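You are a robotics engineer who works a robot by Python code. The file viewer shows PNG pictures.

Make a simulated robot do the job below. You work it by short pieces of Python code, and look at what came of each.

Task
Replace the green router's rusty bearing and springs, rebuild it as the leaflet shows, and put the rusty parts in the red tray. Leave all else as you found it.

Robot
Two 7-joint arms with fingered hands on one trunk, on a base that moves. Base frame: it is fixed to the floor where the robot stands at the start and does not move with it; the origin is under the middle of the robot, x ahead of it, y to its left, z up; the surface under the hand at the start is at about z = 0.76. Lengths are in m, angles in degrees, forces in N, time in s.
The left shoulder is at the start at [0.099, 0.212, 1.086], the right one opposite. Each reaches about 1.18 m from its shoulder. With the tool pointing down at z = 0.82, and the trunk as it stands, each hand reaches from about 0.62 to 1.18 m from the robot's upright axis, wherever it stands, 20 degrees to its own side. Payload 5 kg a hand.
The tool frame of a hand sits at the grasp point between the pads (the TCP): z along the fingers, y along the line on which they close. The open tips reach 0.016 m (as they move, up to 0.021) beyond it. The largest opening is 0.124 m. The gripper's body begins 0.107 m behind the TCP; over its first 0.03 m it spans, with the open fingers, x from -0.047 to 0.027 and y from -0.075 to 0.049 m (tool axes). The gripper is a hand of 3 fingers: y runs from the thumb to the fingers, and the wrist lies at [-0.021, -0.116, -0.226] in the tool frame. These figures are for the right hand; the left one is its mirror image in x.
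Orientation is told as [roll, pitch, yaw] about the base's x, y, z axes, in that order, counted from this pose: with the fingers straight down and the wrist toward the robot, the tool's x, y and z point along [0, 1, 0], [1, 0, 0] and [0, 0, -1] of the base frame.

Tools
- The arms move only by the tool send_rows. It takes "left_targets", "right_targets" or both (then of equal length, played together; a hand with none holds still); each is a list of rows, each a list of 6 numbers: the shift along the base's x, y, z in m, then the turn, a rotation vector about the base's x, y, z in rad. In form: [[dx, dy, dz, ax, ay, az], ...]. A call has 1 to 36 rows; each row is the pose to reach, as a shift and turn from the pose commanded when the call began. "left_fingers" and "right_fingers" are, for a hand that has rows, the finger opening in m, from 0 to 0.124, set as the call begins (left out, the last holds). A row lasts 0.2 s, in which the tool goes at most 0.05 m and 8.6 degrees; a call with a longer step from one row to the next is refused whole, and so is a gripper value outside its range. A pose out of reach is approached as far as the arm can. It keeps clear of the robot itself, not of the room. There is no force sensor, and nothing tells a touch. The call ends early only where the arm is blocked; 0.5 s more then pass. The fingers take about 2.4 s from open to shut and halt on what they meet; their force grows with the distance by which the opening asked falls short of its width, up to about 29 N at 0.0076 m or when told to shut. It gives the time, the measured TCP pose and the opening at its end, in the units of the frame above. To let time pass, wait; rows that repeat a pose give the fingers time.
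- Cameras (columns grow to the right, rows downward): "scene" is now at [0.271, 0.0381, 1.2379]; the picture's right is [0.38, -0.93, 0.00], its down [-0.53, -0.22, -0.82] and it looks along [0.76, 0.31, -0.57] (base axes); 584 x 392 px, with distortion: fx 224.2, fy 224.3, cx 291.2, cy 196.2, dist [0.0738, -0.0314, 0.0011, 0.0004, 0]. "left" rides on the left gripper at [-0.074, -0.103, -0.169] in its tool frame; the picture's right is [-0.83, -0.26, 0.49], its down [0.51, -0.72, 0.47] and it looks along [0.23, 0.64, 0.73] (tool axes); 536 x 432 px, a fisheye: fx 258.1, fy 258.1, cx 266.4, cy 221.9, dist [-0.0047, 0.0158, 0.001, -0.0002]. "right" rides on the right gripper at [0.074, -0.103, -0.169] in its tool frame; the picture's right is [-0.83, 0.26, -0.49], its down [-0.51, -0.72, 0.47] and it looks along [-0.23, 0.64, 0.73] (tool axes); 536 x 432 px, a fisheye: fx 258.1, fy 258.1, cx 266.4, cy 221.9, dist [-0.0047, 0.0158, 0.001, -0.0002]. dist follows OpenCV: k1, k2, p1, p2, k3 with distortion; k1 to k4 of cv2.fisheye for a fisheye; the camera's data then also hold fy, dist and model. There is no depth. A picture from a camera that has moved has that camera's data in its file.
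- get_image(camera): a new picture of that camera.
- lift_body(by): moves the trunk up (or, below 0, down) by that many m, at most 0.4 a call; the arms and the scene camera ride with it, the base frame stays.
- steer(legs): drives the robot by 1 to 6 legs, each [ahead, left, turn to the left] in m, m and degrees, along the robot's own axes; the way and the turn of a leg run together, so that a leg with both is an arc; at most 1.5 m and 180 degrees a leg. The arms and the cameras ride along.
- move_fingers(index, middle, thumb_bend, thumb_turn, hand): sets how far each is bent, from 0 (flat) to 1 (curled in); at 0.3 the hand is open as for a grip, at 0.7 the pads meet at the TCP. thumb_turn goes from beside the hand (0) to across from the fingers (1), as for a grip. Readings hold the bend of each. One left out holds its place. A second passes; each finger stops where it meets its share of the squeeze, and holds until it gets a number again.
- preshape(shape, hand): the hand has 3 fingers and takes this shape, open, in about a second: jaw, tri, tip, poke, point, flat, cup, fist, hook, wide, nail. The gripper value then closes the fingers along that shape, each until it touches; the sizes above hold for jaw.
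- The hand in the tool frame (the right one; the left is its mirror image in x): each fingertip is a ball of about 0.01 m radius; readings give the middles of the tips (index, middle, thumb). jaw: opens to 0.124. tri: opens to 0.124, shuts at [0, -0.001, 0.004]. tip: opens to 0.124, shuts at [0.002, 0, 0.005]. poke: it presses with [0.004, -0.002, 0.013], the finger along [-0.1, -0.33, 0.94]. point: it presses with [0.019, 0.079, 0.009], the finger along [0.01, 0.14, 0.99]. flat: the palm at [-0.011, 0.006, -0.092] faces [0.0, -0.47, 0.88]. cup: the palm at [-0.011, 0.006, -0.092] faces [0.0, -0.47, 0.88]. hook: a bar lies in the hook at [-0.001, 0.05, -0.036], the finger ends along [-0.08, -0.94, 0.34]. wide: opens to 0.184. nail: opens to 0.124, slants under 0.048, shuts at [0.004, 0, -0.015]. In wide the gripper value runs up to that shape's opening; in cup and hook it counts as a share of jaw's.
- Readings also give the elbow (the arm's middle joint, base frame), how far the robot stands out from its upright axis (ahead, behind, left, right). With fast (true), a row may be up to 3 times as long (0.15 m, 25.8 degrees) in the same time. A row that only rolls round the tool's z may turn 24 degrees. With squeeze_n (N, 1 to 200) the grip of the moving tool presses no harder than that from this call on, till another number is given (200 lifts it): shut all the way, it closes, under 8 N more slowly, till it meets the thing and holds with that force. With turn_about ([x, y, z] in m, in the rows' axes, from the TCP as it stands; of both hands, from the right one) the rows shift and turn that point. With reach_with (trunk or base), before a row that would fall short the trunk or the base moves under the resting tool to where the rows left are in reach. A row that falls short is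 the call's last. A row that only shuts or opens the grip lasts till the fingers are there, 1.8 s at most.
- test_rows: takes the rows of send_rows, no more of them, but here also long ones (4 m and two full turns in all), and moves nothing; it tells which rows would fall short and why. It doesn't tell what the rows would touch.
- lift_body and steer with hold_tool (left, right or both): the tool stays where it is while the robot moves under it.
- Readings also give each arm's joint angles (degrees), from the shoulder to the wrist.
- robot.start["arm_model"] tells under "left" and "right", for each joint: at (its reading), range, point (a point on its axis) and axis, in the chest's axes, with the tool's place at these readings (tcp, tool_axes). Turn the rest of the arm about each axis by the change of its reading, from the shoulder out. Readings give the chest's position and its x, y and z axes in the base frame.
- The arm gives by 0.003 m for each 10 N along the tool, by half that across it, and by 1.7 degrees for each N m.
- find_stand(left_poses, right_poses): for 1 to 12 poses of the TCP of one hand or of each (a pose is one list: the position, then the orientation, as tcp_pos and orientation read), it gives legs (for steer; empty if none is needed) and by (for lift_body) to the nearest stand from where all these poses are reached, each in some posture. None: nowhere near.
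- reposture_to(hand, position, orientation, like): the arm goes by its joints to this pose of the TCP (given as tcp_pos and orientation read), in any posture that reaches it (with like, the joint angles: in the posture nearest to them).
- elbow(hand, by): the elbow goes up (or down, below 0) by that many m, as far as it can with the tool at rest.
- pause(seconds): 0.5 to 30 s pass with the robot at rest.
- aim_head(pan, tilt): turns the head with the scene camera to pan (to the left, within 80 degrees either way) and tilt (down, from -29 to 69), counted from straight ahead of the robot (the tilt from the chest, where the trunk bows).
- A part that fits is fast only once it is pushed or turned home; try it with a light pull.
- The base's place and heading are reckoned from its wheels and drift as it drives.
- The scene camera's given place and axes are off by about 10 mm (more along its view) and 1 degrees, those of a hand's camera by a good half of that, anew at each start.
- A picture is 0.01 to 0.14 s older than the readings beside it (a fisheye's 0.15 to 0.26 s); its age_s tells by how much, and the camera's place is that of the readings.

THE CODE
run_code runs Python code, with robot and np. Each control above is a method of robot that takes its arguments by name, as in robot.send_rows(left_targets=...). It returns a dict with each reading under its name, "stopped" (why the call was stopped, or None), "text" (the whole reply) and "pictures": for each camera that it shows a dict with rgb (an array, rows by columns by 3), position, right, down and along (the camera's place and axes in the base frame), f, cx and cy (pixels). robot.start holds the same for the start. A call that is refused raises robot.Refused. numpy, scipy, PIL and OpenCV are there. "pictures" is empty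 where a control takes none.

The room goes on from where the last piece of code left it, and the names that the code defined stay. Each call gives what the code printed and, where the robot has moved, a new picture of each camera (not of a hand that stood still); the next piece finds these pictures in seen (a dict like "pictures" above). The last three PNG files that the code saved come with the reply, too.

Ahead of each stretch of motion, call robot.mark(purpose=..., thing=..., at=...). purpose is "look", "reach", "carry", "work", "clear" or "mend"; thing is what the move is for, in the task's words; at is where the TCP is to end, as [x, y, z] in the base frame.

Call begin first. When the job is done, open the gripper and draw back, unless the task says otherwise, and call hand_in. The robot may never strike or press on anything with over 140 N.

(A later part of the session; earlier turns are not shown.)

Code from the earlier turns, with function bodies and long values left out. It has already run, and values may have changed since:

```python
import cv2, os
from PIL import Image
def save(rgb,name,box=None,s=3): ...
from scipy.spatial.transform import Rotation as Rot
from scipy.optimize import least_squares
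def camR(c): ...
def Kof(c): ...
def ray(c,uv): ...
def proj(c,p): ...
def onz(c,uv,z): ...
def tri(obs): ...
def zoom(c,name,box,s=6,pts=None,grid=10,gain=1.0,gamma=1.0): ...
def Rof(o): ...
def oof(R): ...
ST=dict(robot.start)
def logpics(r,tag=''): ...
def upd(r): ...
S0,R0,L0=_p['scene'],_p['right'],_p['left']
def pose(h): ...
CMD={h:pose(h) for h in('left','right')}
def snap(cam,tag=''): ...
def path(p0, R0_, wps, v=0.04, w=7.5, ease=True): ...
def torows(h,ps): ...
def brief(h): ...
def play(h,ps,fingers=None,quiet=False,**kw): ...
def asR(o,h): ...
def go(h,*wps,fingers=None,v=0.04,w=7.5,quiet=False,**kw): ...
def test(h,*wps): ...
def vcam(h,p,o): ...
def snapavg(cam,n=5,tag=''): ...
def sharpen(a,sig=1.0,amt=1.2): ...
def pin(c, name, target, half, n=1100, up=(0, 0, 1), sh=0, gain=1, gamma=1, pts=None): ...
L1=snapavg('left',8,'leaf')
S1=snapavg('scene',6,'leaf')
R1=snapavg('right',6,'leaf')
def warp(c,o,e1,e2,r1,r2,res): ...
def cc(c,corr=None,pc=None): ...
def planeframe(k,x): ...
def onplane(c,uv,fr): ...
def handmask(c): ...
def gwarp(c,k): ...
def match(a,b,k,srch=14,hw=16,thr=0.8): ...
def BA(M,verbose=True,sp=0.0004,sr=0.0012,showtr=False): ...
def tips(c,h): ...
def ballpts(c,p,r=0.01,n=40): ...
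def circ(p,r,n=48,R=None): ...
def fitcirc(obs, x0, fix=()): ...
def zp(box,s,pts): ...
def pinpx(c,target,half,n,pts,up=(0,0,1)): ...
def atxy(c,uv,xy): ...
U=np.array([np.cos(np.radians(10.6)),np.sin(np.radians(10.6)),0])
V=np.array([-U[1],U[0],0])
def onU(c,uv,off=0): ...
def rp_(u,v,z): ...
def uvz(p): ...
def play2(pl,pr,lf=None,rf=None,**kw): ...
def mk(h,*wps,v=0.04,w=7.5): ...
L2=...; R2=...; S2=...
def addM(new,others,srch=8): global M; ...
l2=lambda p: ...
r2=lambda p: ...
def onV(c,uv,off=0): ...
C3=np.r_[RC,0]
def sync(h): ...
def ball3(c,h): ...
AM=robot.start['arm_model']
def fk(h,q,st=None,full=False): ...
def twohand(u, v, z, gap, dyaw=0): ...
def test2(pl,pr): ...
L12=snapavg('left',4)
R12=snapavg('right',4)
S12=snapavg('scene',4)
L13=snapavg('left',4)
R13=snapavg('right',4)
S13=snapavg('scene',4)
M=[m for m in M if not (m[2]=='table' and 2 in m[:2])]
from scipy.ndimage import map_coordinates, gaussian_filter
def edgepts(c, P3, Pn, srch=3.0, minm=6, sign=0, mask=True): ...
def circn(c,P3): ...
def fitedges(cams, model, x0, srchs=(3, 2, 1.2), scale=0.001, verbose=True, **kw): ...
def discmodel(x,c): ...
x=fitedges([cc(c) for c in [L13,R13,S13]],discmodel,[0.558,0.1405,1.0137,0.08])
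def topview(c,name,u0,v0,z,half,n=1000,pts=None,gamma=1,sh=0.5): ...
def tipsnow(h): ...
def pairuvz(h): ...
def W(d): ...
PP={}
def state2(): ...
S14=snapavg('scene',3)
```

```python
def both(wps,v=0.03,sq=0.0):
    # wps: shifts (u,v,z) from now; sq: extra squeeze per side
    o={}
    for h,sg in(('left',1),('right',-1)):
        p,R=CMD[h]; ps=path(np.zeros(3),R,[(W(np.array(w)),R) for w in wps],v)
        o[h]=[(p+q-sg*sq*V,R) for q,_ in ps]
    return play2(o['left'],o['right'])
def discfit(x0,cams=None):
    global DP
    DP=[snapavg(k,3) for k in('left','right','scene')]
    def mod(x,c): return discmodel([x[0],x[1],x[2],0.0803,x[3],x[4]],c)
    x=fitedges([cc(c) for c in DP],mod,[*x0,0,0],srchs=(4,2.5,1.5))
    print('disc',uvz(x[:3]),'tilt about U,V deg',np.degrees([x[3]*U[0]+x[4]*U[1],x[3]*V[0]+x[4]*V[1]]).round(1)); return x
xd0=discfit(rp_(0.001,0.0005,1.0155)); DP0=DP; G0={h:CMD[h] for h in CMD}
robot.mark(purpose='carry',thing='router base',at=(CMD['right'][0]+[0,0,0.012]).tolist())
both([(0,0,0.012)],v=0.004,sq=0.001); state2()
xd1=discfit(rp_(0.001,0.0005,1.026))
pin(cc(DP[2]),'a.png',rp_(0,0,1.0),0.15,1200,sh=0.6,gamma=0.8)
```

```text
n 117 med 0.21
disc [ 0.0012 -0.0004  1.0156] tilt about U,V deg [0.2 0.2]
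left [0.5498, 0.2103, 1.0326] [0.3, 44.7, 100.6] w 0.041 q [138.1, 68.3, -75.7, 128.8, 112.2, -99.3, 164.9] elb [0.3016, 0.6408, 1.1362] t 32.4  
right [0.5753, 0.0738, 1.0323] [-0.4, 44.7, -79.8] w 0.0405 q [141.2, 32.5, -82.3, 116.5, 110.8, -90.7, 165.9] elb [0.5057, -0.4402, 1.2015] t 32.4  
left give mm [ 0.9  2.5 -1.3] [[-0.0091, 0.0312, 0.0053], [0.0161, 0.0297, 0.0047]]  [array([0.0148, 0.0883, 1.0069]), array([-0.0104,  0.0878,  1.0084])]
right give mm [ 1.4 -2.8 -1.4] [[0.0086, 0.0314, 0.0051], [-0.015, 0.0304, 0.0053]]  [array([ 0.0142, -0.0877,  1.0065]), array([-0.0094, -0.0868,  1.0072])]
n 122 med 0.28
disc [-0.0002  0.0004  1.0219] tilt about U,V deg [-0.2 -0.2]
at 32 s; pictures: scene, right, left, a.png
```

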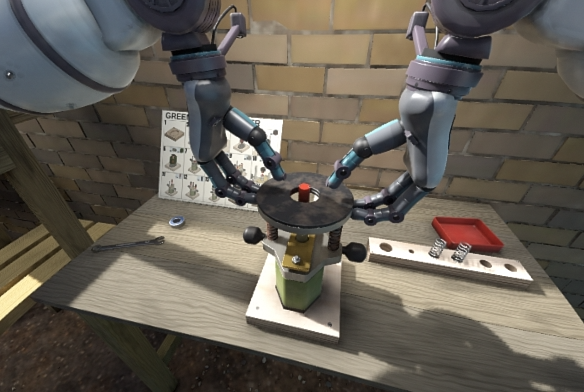

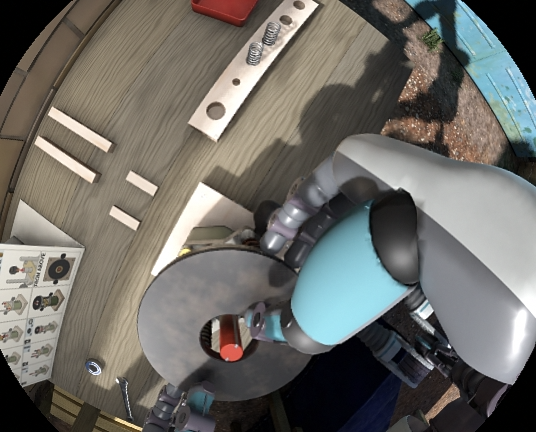

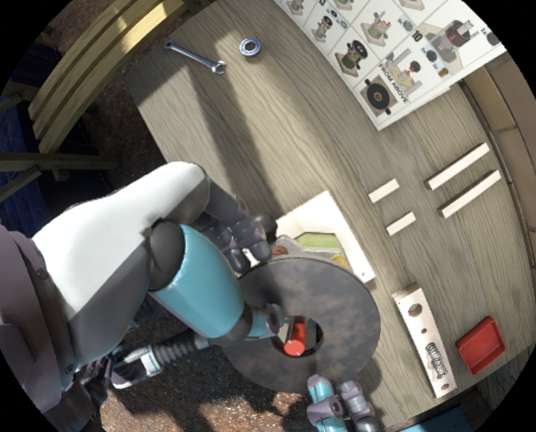

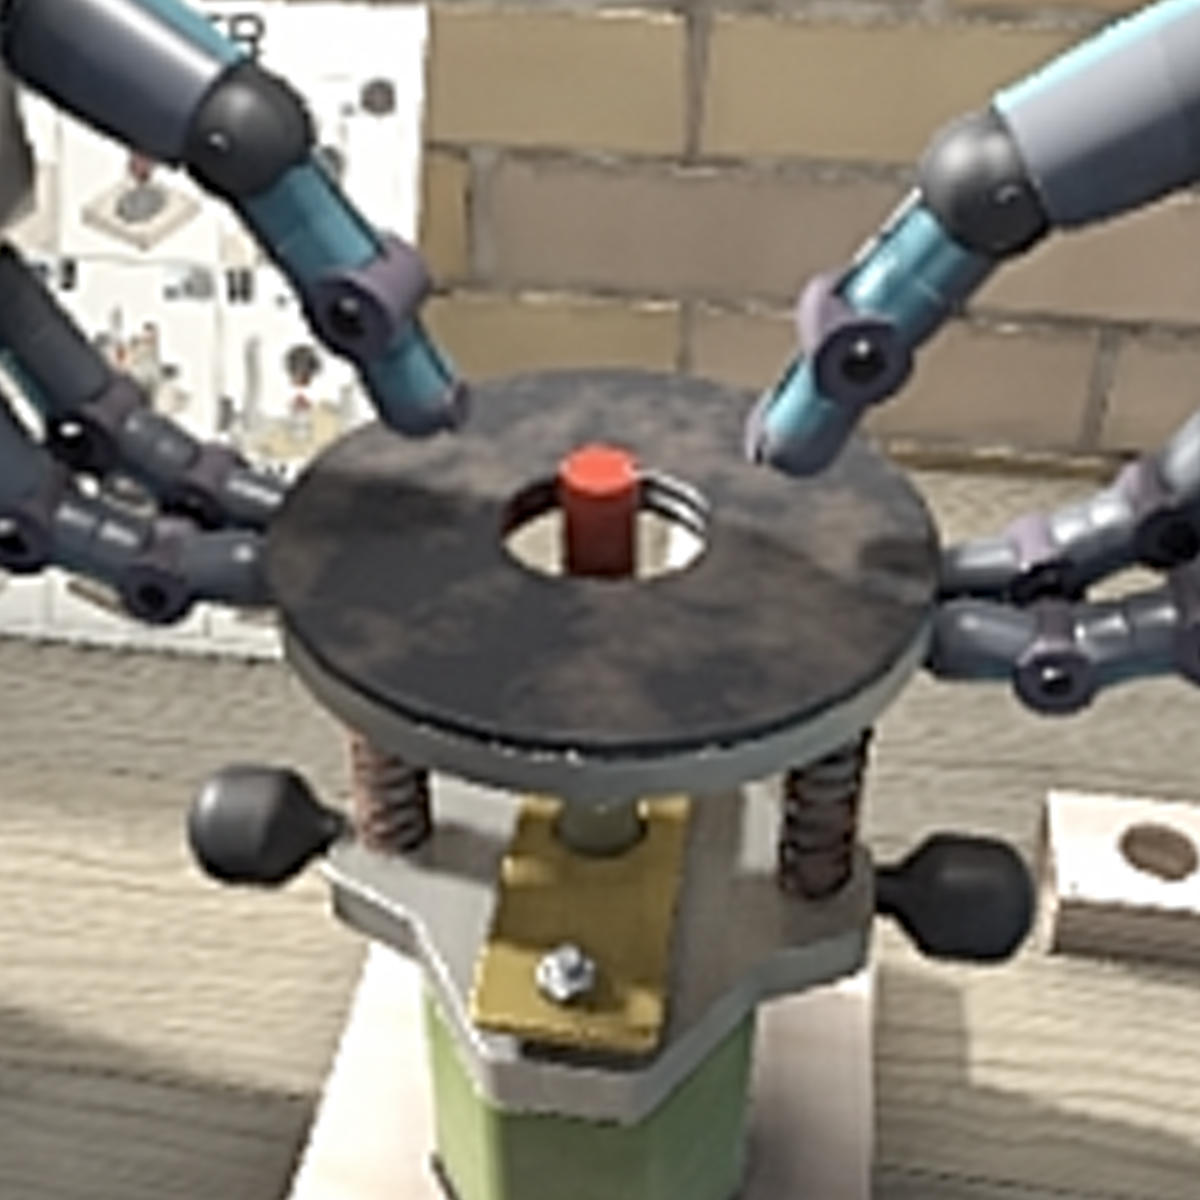

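```python
def discmod(x,c):
    R=Rot.from_rotvec([x[3],x[4],0]).as_matrix(); out=[]; e=(c['position']-x[:3]); e2=e[:2]/np.linalg.norm(e[:2])
    P3=circ(x[:3]-[0,0,0.001],0.0803,120,R); d=(P3-x[:3])[:,:2]@e2/0.08; side=np.abs((P3-x[:3])@V)>0.074
    out.append((P3,circn(c,P3),(d<0.15)&~(side&(c['cam']=='scene'))))
    P3=circ(x[:3]-[0,0,0.0175]@R.T,0.0800,120,R); out.append((P3,circn(c,P3),(d>0.45)&~side))
    P3=circ(x[:3]-[0,0,0.0005],0.025,40,R); d=(P3-x[:3])[:,:2]@e2/0.025; out.append((P3,circn(c,P3),d>0.1))
    return out
def discfit(x0,new=True,cams=None,show=True):
    global DP
    if new: DP=[snapavg(k,3) for k in('left','right','scene')]
    cs=[cc(c) for c in (cams or DP)]
    x=fitedges(cs,discmod,[*x0,0,0],srchs=(5,3,2,1.3),scale=np.array([1e-3]*3+[1e-2]*2))
    print('disc',uvz(x[:3]),'tilt about U,V deg',np.degrees([x[3]*U[0]+x[4]*U[1],x[3]*V[0]+x[4]*V[1]]).round(1))
    if show: Image.fromarray(np.hstack([pin(c,None,x[:3],0.1,600,up=U if c['cam']!='scene' else (0,0,1),gamma=0.8,pts=np.vstack([m[0][m[2]] for m in discmod(x,c)])) for c in cs])).save('d.png')
    return x
xd0=discfit(rp_(0.001,0.0005,1.0155),False,DP0); xd1=discfit(rp_(0.001,0.0005,1.025),False)
```

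```text
n 182 med 0.26
disc [ 0.001  -0.0006  1.015 ] tilt about U,V deg [ 1.1 -0.7]
n 191 med 0.22
disc [ 0.0026 -0.0009  1.0219] tilt about U,V deg [0.4 1.5]
at 32 s; pictures: d.png
```

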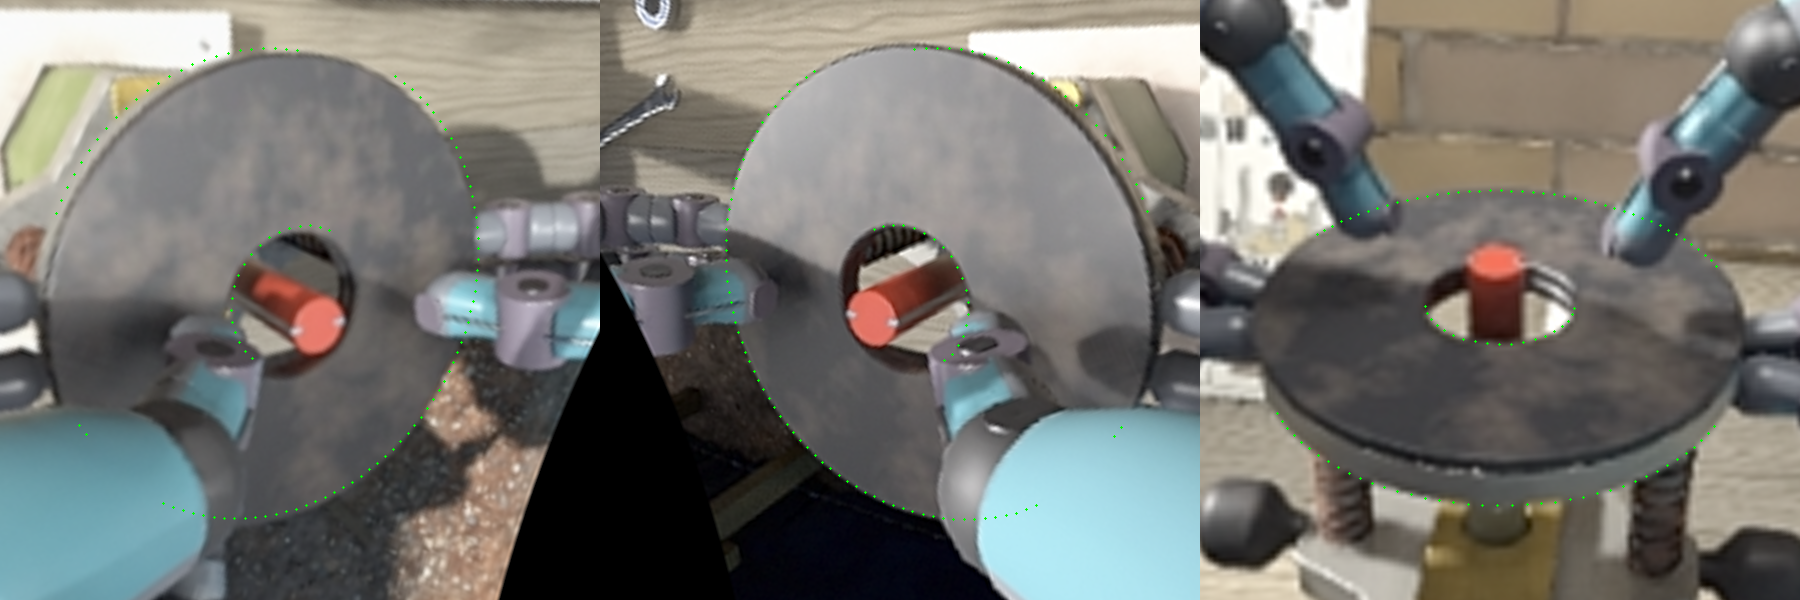

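```python
DP1=DP
both([(0,0,0.014)],v=0.007,sq=0.0015); state2()
xd2=discfit(rp_(0.002,-0.0005,1.0355)); DP2=DP
ims=[]
for i in(0,1):
    box=(200,240,400,410) if i==0 else (120,235,320,405)
    a=[np.asarray(D[i]['rgb']).mean(2)[box[1]:box[3],box[0]:box[2]] for D in(DP0,DP1,DP2)]
    ims.append(cv2.resize(np.dstack([a[1],a[2],a[2]]).astype(np.uint8),None,fx=4,fy=4,interpolation=cv2.INTER_CUBIC))
Image.fromarray(np.hstack(ims)).save('a.png')
```

```text
left [0.5509, 0.2098, 1.048] [0.2, 44.4, 100.6] w 0.0402 q [139.1, 67.6, -74.8, 127.8, 113.4, -100.8, 165.2] elb [0.3073, 0.6408, 1.1472] t 33.3  
right [0.5745, 0.0726, 1.0468] [-0.4, 44.6, -79.9] w 0.0414 q [142.1, 32.1, -81.5, 115.7, 111.9, -91.8, 165.9] elb [0.503, -0.435, 1.2088] t 33.3  
left give mm [1.9 3.3 0.1] [[-0.0085, 0.0302, 0.0044], [0.0157, 0.0298, 0.0054]]  [array([0.0152, 0.0877, 1.0237]), array([-0.009 ,  0.0868,  1.0233])]
right give mm [ 0.4 -5.3 -0.9] [[0.0095, 0.0302, 0.0046], [-0.0149, 0.0303, 0.0045]]  [array([ 0.014 , -0.0883,  1.0223]), array([-0.0104, -0.0883,  1.0224])]
n 189 med 0.28
disc [ 0.0028 -0.0002  1.0387] tilt about U,V deg [1.6 0.9]
at 33 s; pictures: scene, right, left, d.png, a.png
```

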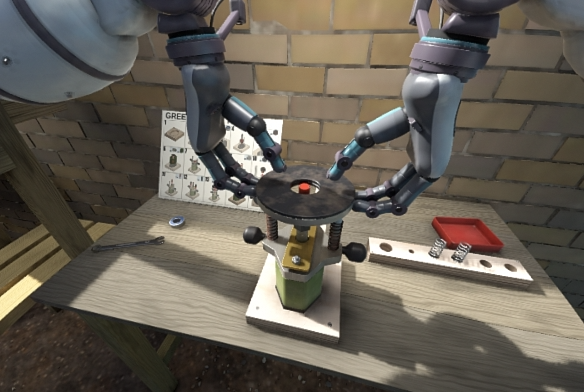

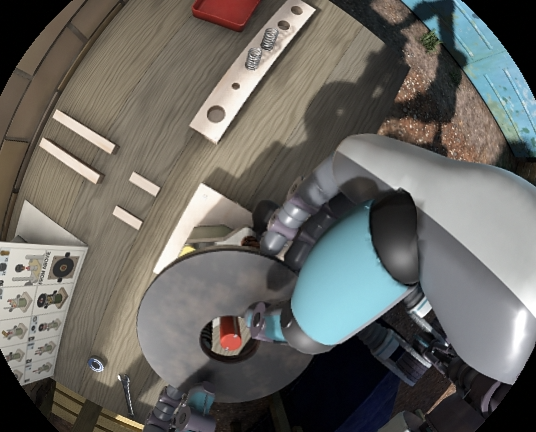

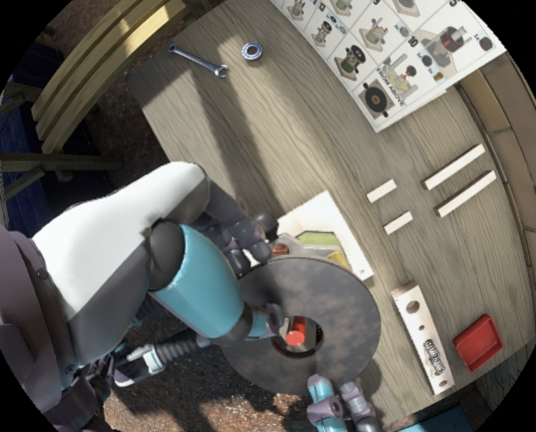

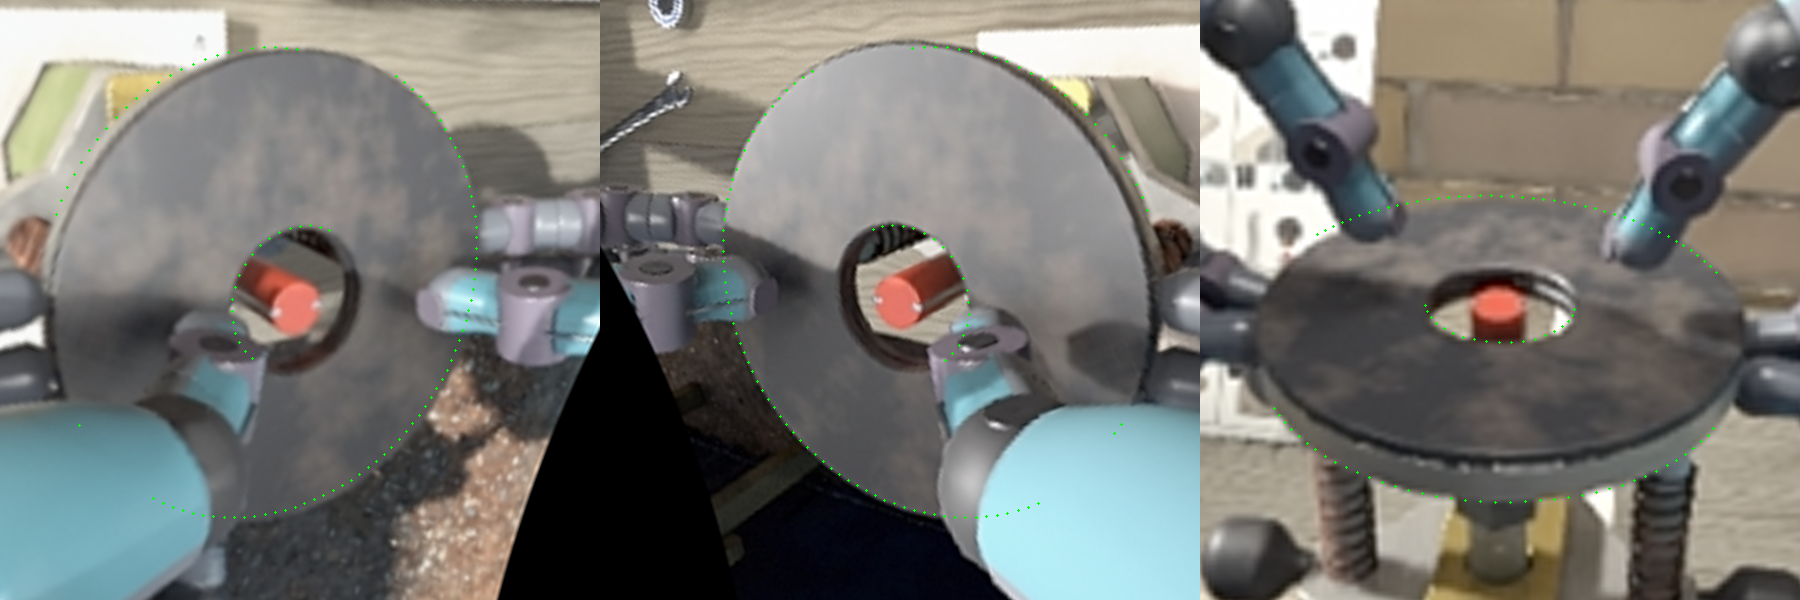

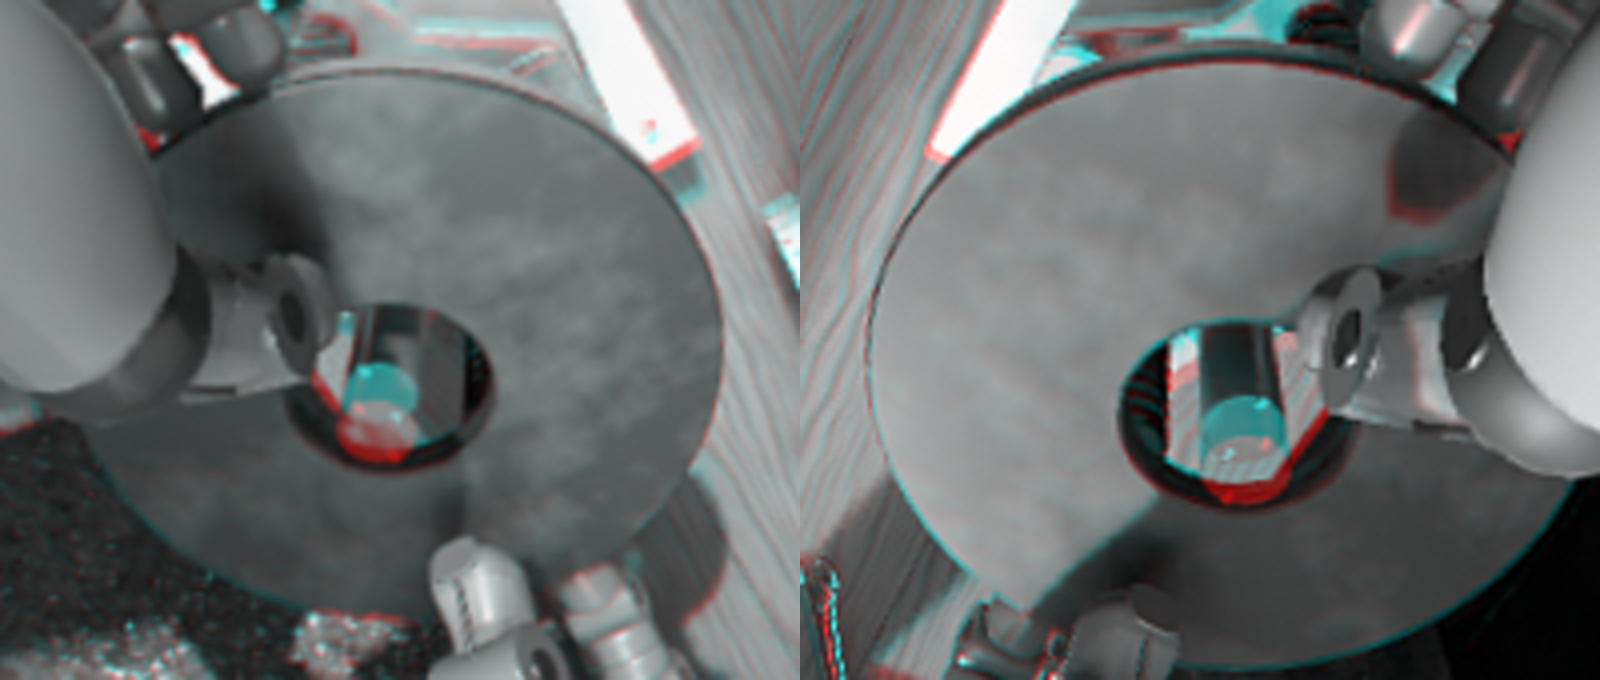

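```python
topview(cc(R13),'a.png',0.17,-0.22,0.784,0.32,1280,gamma=0.85)
topview(cc(S1),'b.png',0.17,-0.22,0.784,0.32,1280,gamma=0.85)
for h in('left','right'):
    p,R,J=fk(h,ST[h+'_joint angles'],full=True); print(h,np.array([uvz(j) for j in J]))
```

```text
left [[-0.4527  0.072   1.0857]
 [-0.4373  0.1544  1.0857]
 [-0.3605  0.275   1.0979]
 [-0.1551  0.5382  1.1427]
 [-0.0887  0.421   1.1986]
 [-0.0141  0.1451  1.2909]
 [-0.0142  0.138   1.2364]]
right [[-0.4998 -0.1795  1.0857]
 [-0.5152 -0.2618  1.0857]
 [-0.4143 -0.3583  1.119 ]
 [-0.1569 -0.5568  1.2071]
 [-0.09   -0.432   1.2413]
 [-0.0162 -0.1447  1.2884]
 [-0.0165 -0.1375  1.2339]]
at 33 s; pictures: a.png, b.png
```

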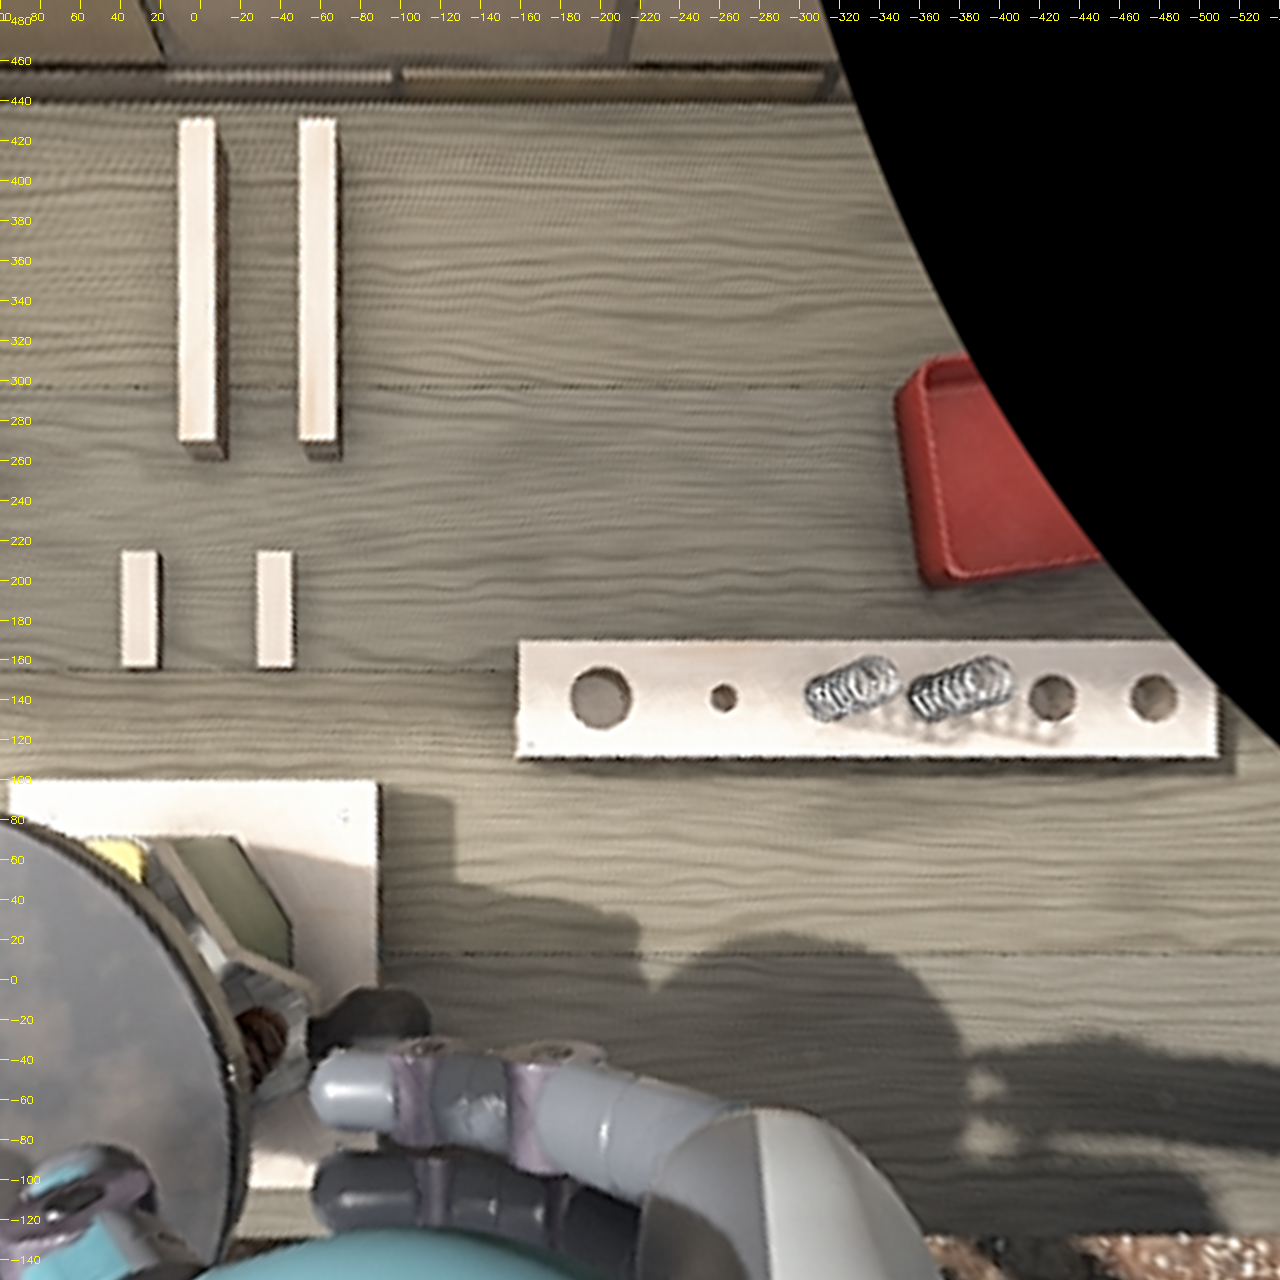

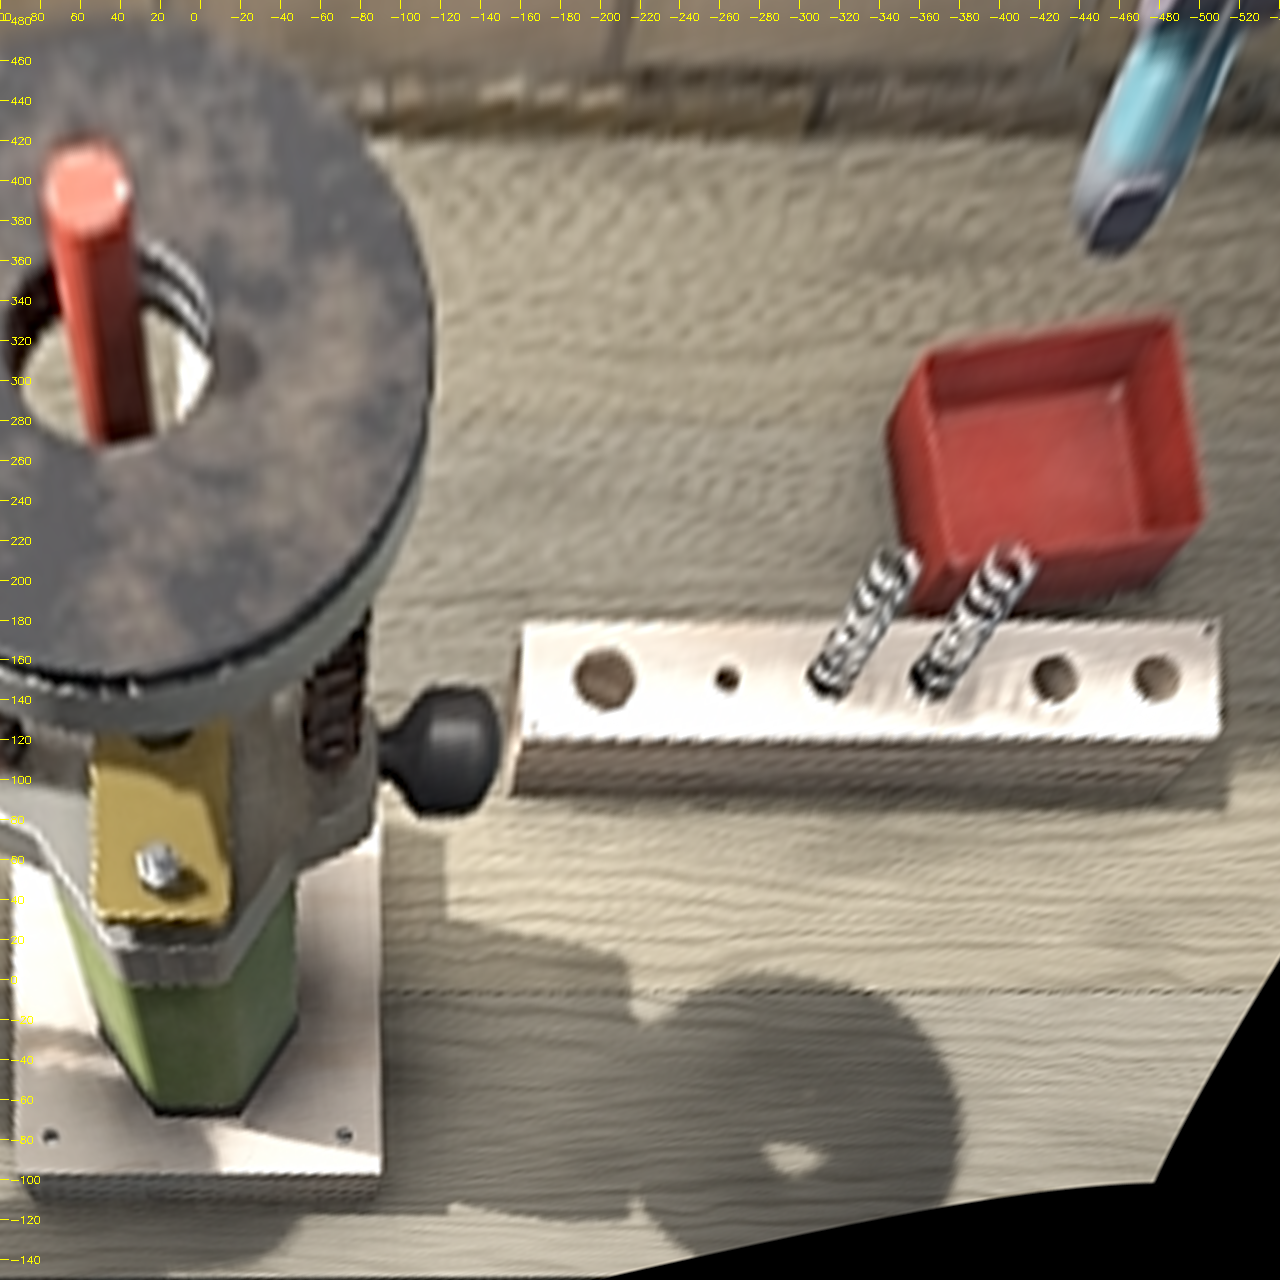

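```python
DC=rp_(0.002,-0.0002,0)   # disc axis that the pair of hands is centred on
def pairpath(wps,start,v=0.03,w=5,base=None,sq=0):
    # wps: (u,v,dz,yaw) of the disc relative to the grip 'base'; start: the present one
    base=base or GB
    ps=path(W(np.array(start[:3])),Rot.from_euler('z',start[3],degrees=True).as_matrix(),[(W(np.array(x[:3])),Rot.from_euler('z',x[3],degrees=True).as_matrix()) for x in wps],v,w)
    o={}
    for h,sg in(('left',1),('right',-1)):
        p,R=base[h]; p=p-sg*sq*V; o[h]=[(DC+d+Q@(p-DC),Q@R) for d,Q in ps]
    return o['left'],o['right']
GB={h:CMD[h] for h in CMD}   # commanded grip with the disc's top at 1.0385
pl,pr=pairpath([(0,0,0.038,0),(0.06,-0.01,0.04,3),(0.2,-0.11,0.0,17),(0.278,-0.185,-0.10,25),(0.278,-0.185,-0.24,25)],(0,0,0,0))
test2(pl,pr)
print(GB)
```

```text
20 every row is in reach
left fingertips at the last pose, as now bent (base frame): [[0.829, 0.086, 0.783], [0.81, 0.072, 0.784], [0.847, 0.046, 0.827]]
right fingertips at the last pose, as now bent (base frame): [[0.924, -0.051, 0.783], [0.905, -0.065, 0.783], [0.892, -0.022, 0.827]]
{'left': (array([0.5516, 0.205 , 1.0491]), array([[-0.9829, -0.1301,  0.1301],
       [-0.184 ,  0.695 , -0.695 ],
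       [-0.    , -0.7071, -0.7071]])), 'right': (array([0.573 , 0.0767, 1.0475]), array([[ 0.9829,  0.1301, -0.1301],
       [ 0.184 , -0.695 ,  0.695 ],
       [-0.    , -0.7071, -0.7071]]))}
at 33 s; pictures: scene
```

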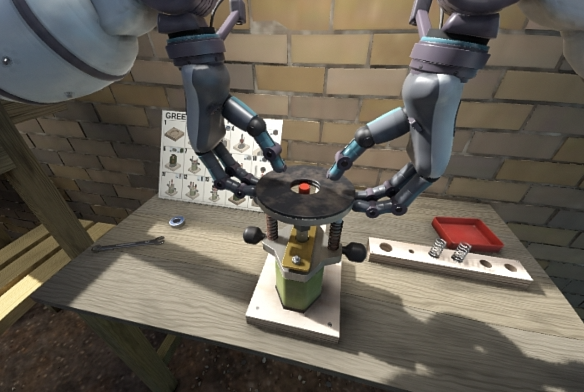

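```python
pl,pr=pairpath([(0,0,0.03,0),(0.0,0,0.038,0),(0.06,-0.01,0.04,3),(0.16,-0.08,0.01,13)],(0,0,0,0),v=0.015,w=3)
robot.mark(purpose='carry',thing='router base',at=pr[-1][0].tolist())
play2(pl,pr); state2()
print(np.linalg.norm(tipsnow('left')[:2].mean(0)-tipsnow('right')[:2].mean(0)))
xd3=discfit(rp_(0.162,-0.08,1.0485)); DP3=DP
pin(cc(DP[2]),'a.png',rp_(0,0,0.96),0.11,1100,sh=0.6,gamma=0.8)
```

```text
left [0.7086, 0.1578, 1.0563] [0.4, 44.3, 113.6] w 0.0405 q [143.6, 51.7, -85.9, 108.0, 107.5, -96.2, 172.2] elb [0.4062, 0.5652, 1.1856] t 37.3  
right [0.7614, 0.0285, 1.0567] [-0.4, 44.3, -66.7] w 0.0404 q [138.5, 27.6, -82.5, 85.7, 106.4, -99.6, 127.8] elb [0.5285, -0.3991, 1.1882] t 37.3  
left give mm [ 2.   3.8 -1.6] [[-0.008, 0.0296, 0.0048], [0.0157, 0.0298, 0.0054]]  [array([0.156 , 0.0082, 1.0322]), array([0.1329, 0.0028, 1.0317])]
right give mm [ 1.3 -5.1 -1. ] [[0.0089, 0.0294, 0.0038], [-0.0156, 0.0283, 0.0036]]  [array([ 0.193 , -0.1636,  1.0334]), array([ 0.169 , -0.1685,  1.0344])]
0.1754356158107268
n 170 med 0.31
disc [ 0.1597 -0.078   1.0494] tilt about U,V deg [-0.8 -1.5]
at 38 s; pictures: scene, right, left, d.png, a.png
```

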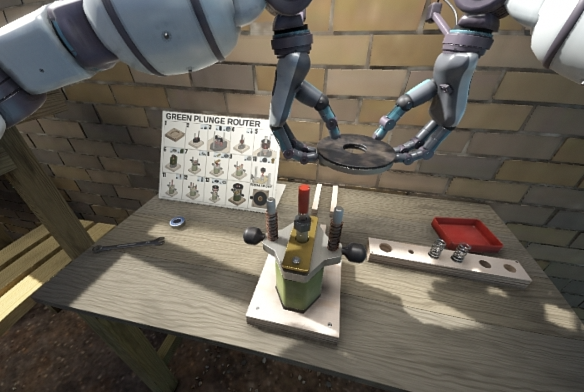

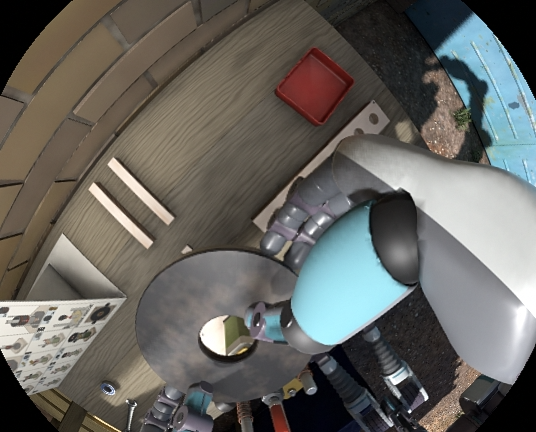

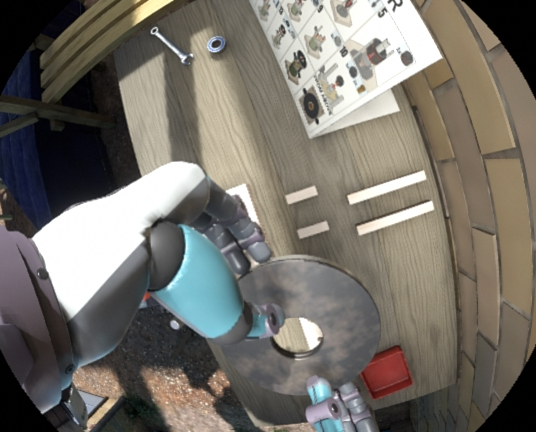

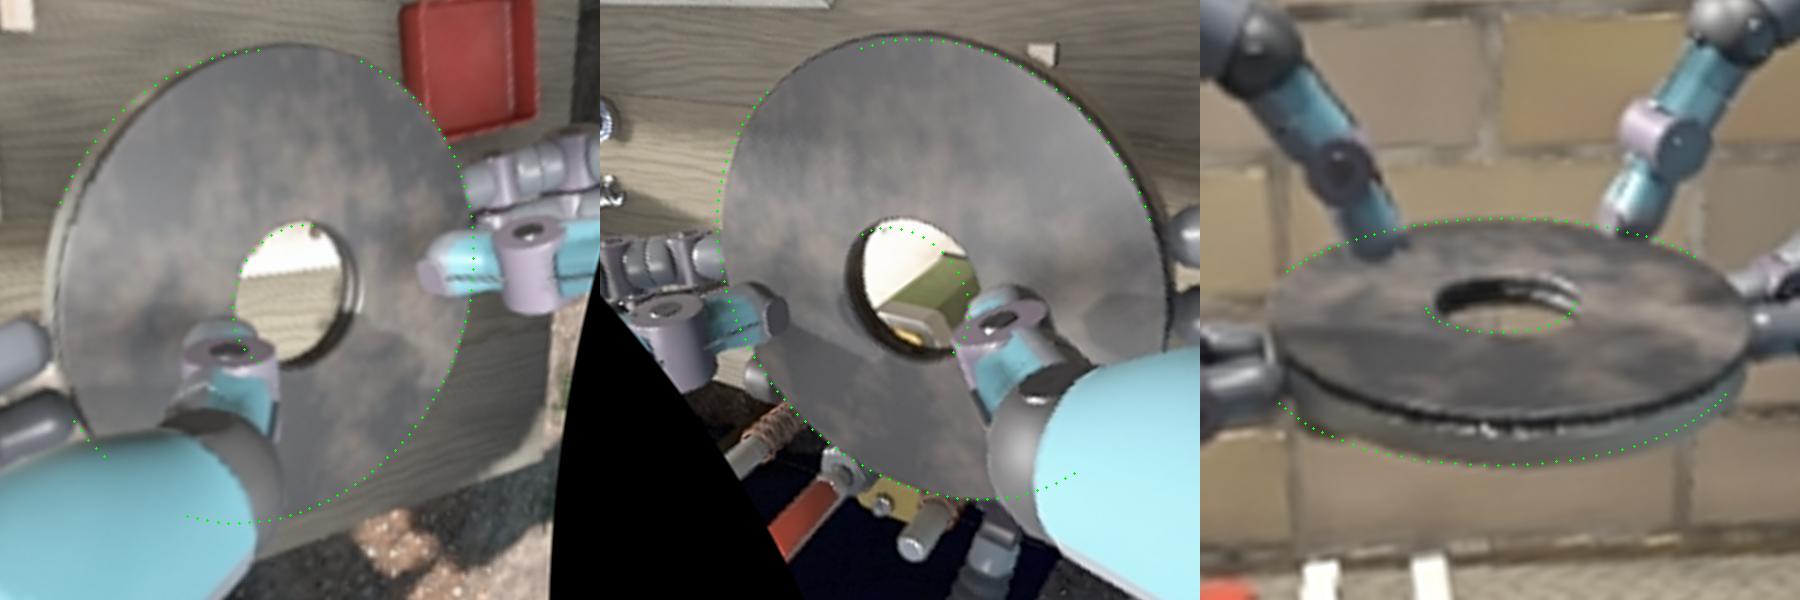

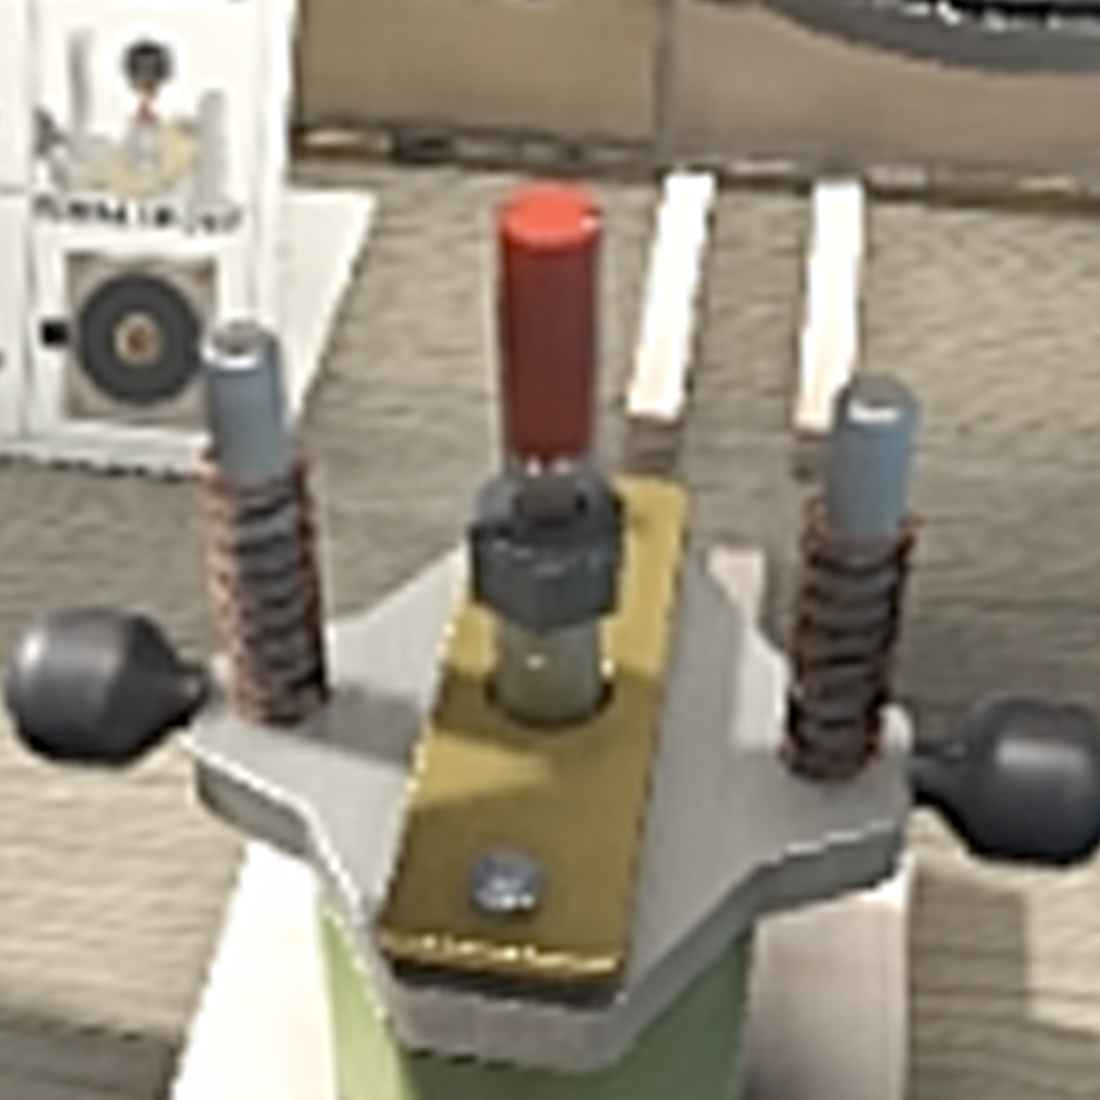

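```python
def ik(h,p,R,q0,wq=None):
    rg=np.array(AM[h]['range']); q0=np.clip(np.array(q0,float),rg[:,0]+0.01,rg[:,1]-0.01)
    def f(q):
        a,b=fk(h,q); return np.r_[(a-p)*1000,Rot.from_matrix(b@R.T).as_rotvec()*300,(q-q0)*0.01]
    s=least_squares(f,q0,bounds=(rg[:,0],rg[:,1])); return s.x,np.linalg.norm(s.fun[:6])
pl,pr=pairpath([(0.25,-0.155,-0.05,22),(0.278,-0.185,-0.13,25),(0.278,-0.185,-0.24,25)],(0.16,-0.08,0.01,13),v=0.03,w=3)
q=ST['left_joint angles']
for p,R in pl:
    q,e=ik('left',p,R,q); J=fk('left',q,full=True)[2]; print(q.round(0),round(e,1),uvz(J[3]),uvz(J[5]))
```

```text
[152.  50. -98. 107. 110. -89. 172.] 0.0 [-0.0743  0.4372  1.2288] [0.1215 0.045  1.2934]
[ 157.   47. -107.  105.  113.  -83.  172.] 0.0 [-0.0731  0.4175  1.2604] [0.1361 0.0274 1.2808]
[ 161.   43. -114.  103.  115.  -78.  172.] 0.0 [-0.07    0.3934  1.2871] [0.1507 0.0097 1.2681]
[ 163.   39. -120.  100.  118.  -73.  172.] 0.0 [-0.0655  0.3663  1.3082] [ 0.1654 -0.0082  1.2555]
[ 164.   35. -124.   98.  121.  -69.  172.] 0.0 [-0.0597  0.3375  1.3238] [ 0.1802 -0.0262  1.2428]
[ 164.   32. -128.   97.  122.  -65.  172.] 0.0 [-0.0543  0.3159  1.3307] [ 0.1884 -0.038   1.2205]
[ 164.   29. -132.   96.  124.  -61.  172.] 0.0 [-0.0482  0.2952  1.3339] [ 0.195  -0.0484  1.1958]
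[ 163.   26. -135.   95.  125.  -58.  172.] 0.0 [-0.0413  0.2737  1.3344] [ 0.2017 -0.0589  1.1711]
[ 162.   25. -137.   94.  126.  -55.  172.] 0.0 [-0.035   0.2597  1.3305] [ 0.2046 -0.0634  1.1447]
[ 161.   24. -139.   95.  126.  -52.  172.] 0.0 [-0.029   0.2511  1.3239] [ 0.2046 -0.0634  1.117 ]
[ 160.   22. -141.   95.  126.  -49.  172.] 0.0 [-0.0226  0.2418  1.3163] [ 0.2046 -0.0634  1.0892]
[ 159.   21. -143.   95.  126.  -46.  172.] 0.0 [-0.0158  0.2321  1.3073] [ 0.2046 -0.0634  1.0615]
[ 158.   21. -143.   95.  126.  -45.  172.] 0.0 [-0.0131  0.228   1.3034] [ 0.2046 -0.0634  1.0504]
at 38 s; pictures: none, as the robot has not moved
```

```python
PK=(0.276,-0.187); PYAW=23
pl,pr=pairpath([(0.245,-0.155,-0.05,20),(*PK,-0.13,PYAW),(*PK,-0.205,PYAW)],(0.16,-0.08,0.01,13),v=0.015,w=2)
if test2(pl,pr):
    robot.mark(purpose='carry',thing='router base',at=pr[-1][0].tolist())
    play2(pl,pr); state2()
    print(np.linalg.norm(tipsnow('left')[:2].mean(0)-tipsnow('right')[:2].mean(0)))
    xd4=discfit(rp_(PK[0]+0.002,PK[1],1.0385-0.205)); DP4=DP
```

```text
21 every row is in reach
left fingertips at the last pose, as now bent (base frame): [[0.829, 0.084, 0.82], [0.81, 0.071, 0.819], [0.846, 0.044, 0.862]]
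right fingertips at the last pose, as now bent (base frame): [[0.92, -0.055, 0.818], [0.9, -0.069, 0.818], [0.889, -0.025, 0.862]]
left [0.8323, 0.0684, 0.8413] [0.4, 44.2, 123.8] w 0.0405 q [156.4, 25.8, -135.3, 94.0, 120.2, -53.6, 172.2] elb [0.4938, 0.3947, 1.2869] t 42.5  
right [0.9053, -0.0501, 0.842] [-0.2, 44.6, -56.8] w 0.0396 q [125.2, 22.5, -88.2, 59.4, 96.0, -90.5, 93.6] elb [0.5563, -0.3621, 1.0785] t 42.5  
left give mm [ 2.   2.9 -1.6] [[-0.0076, 0.0307, 0.0054], [0.0161, 0.0299, 0.005]]  [array([ 0.2571, -0.1018,  0.816 ]), array([ 0.2354, -0.1113,  0.817 ])]
right give mm [ 1.5 -5.7 -0.7] [[0.0086, 0.0299, 0.0053], [-0.0161, 0.0299, 0.0039]]  [array([ 0.322 , -0.2643,  0.8172]), array([ 0.2996, -0.2748,  0.8183])]
0.17530148896234676
n 202 med 0.33
disc [ 0.2786 -0.1878  0.8312] tilt about U,V deg [-0.2  1.3]
at 43 s; pictures: scene, right, left, d.png
```

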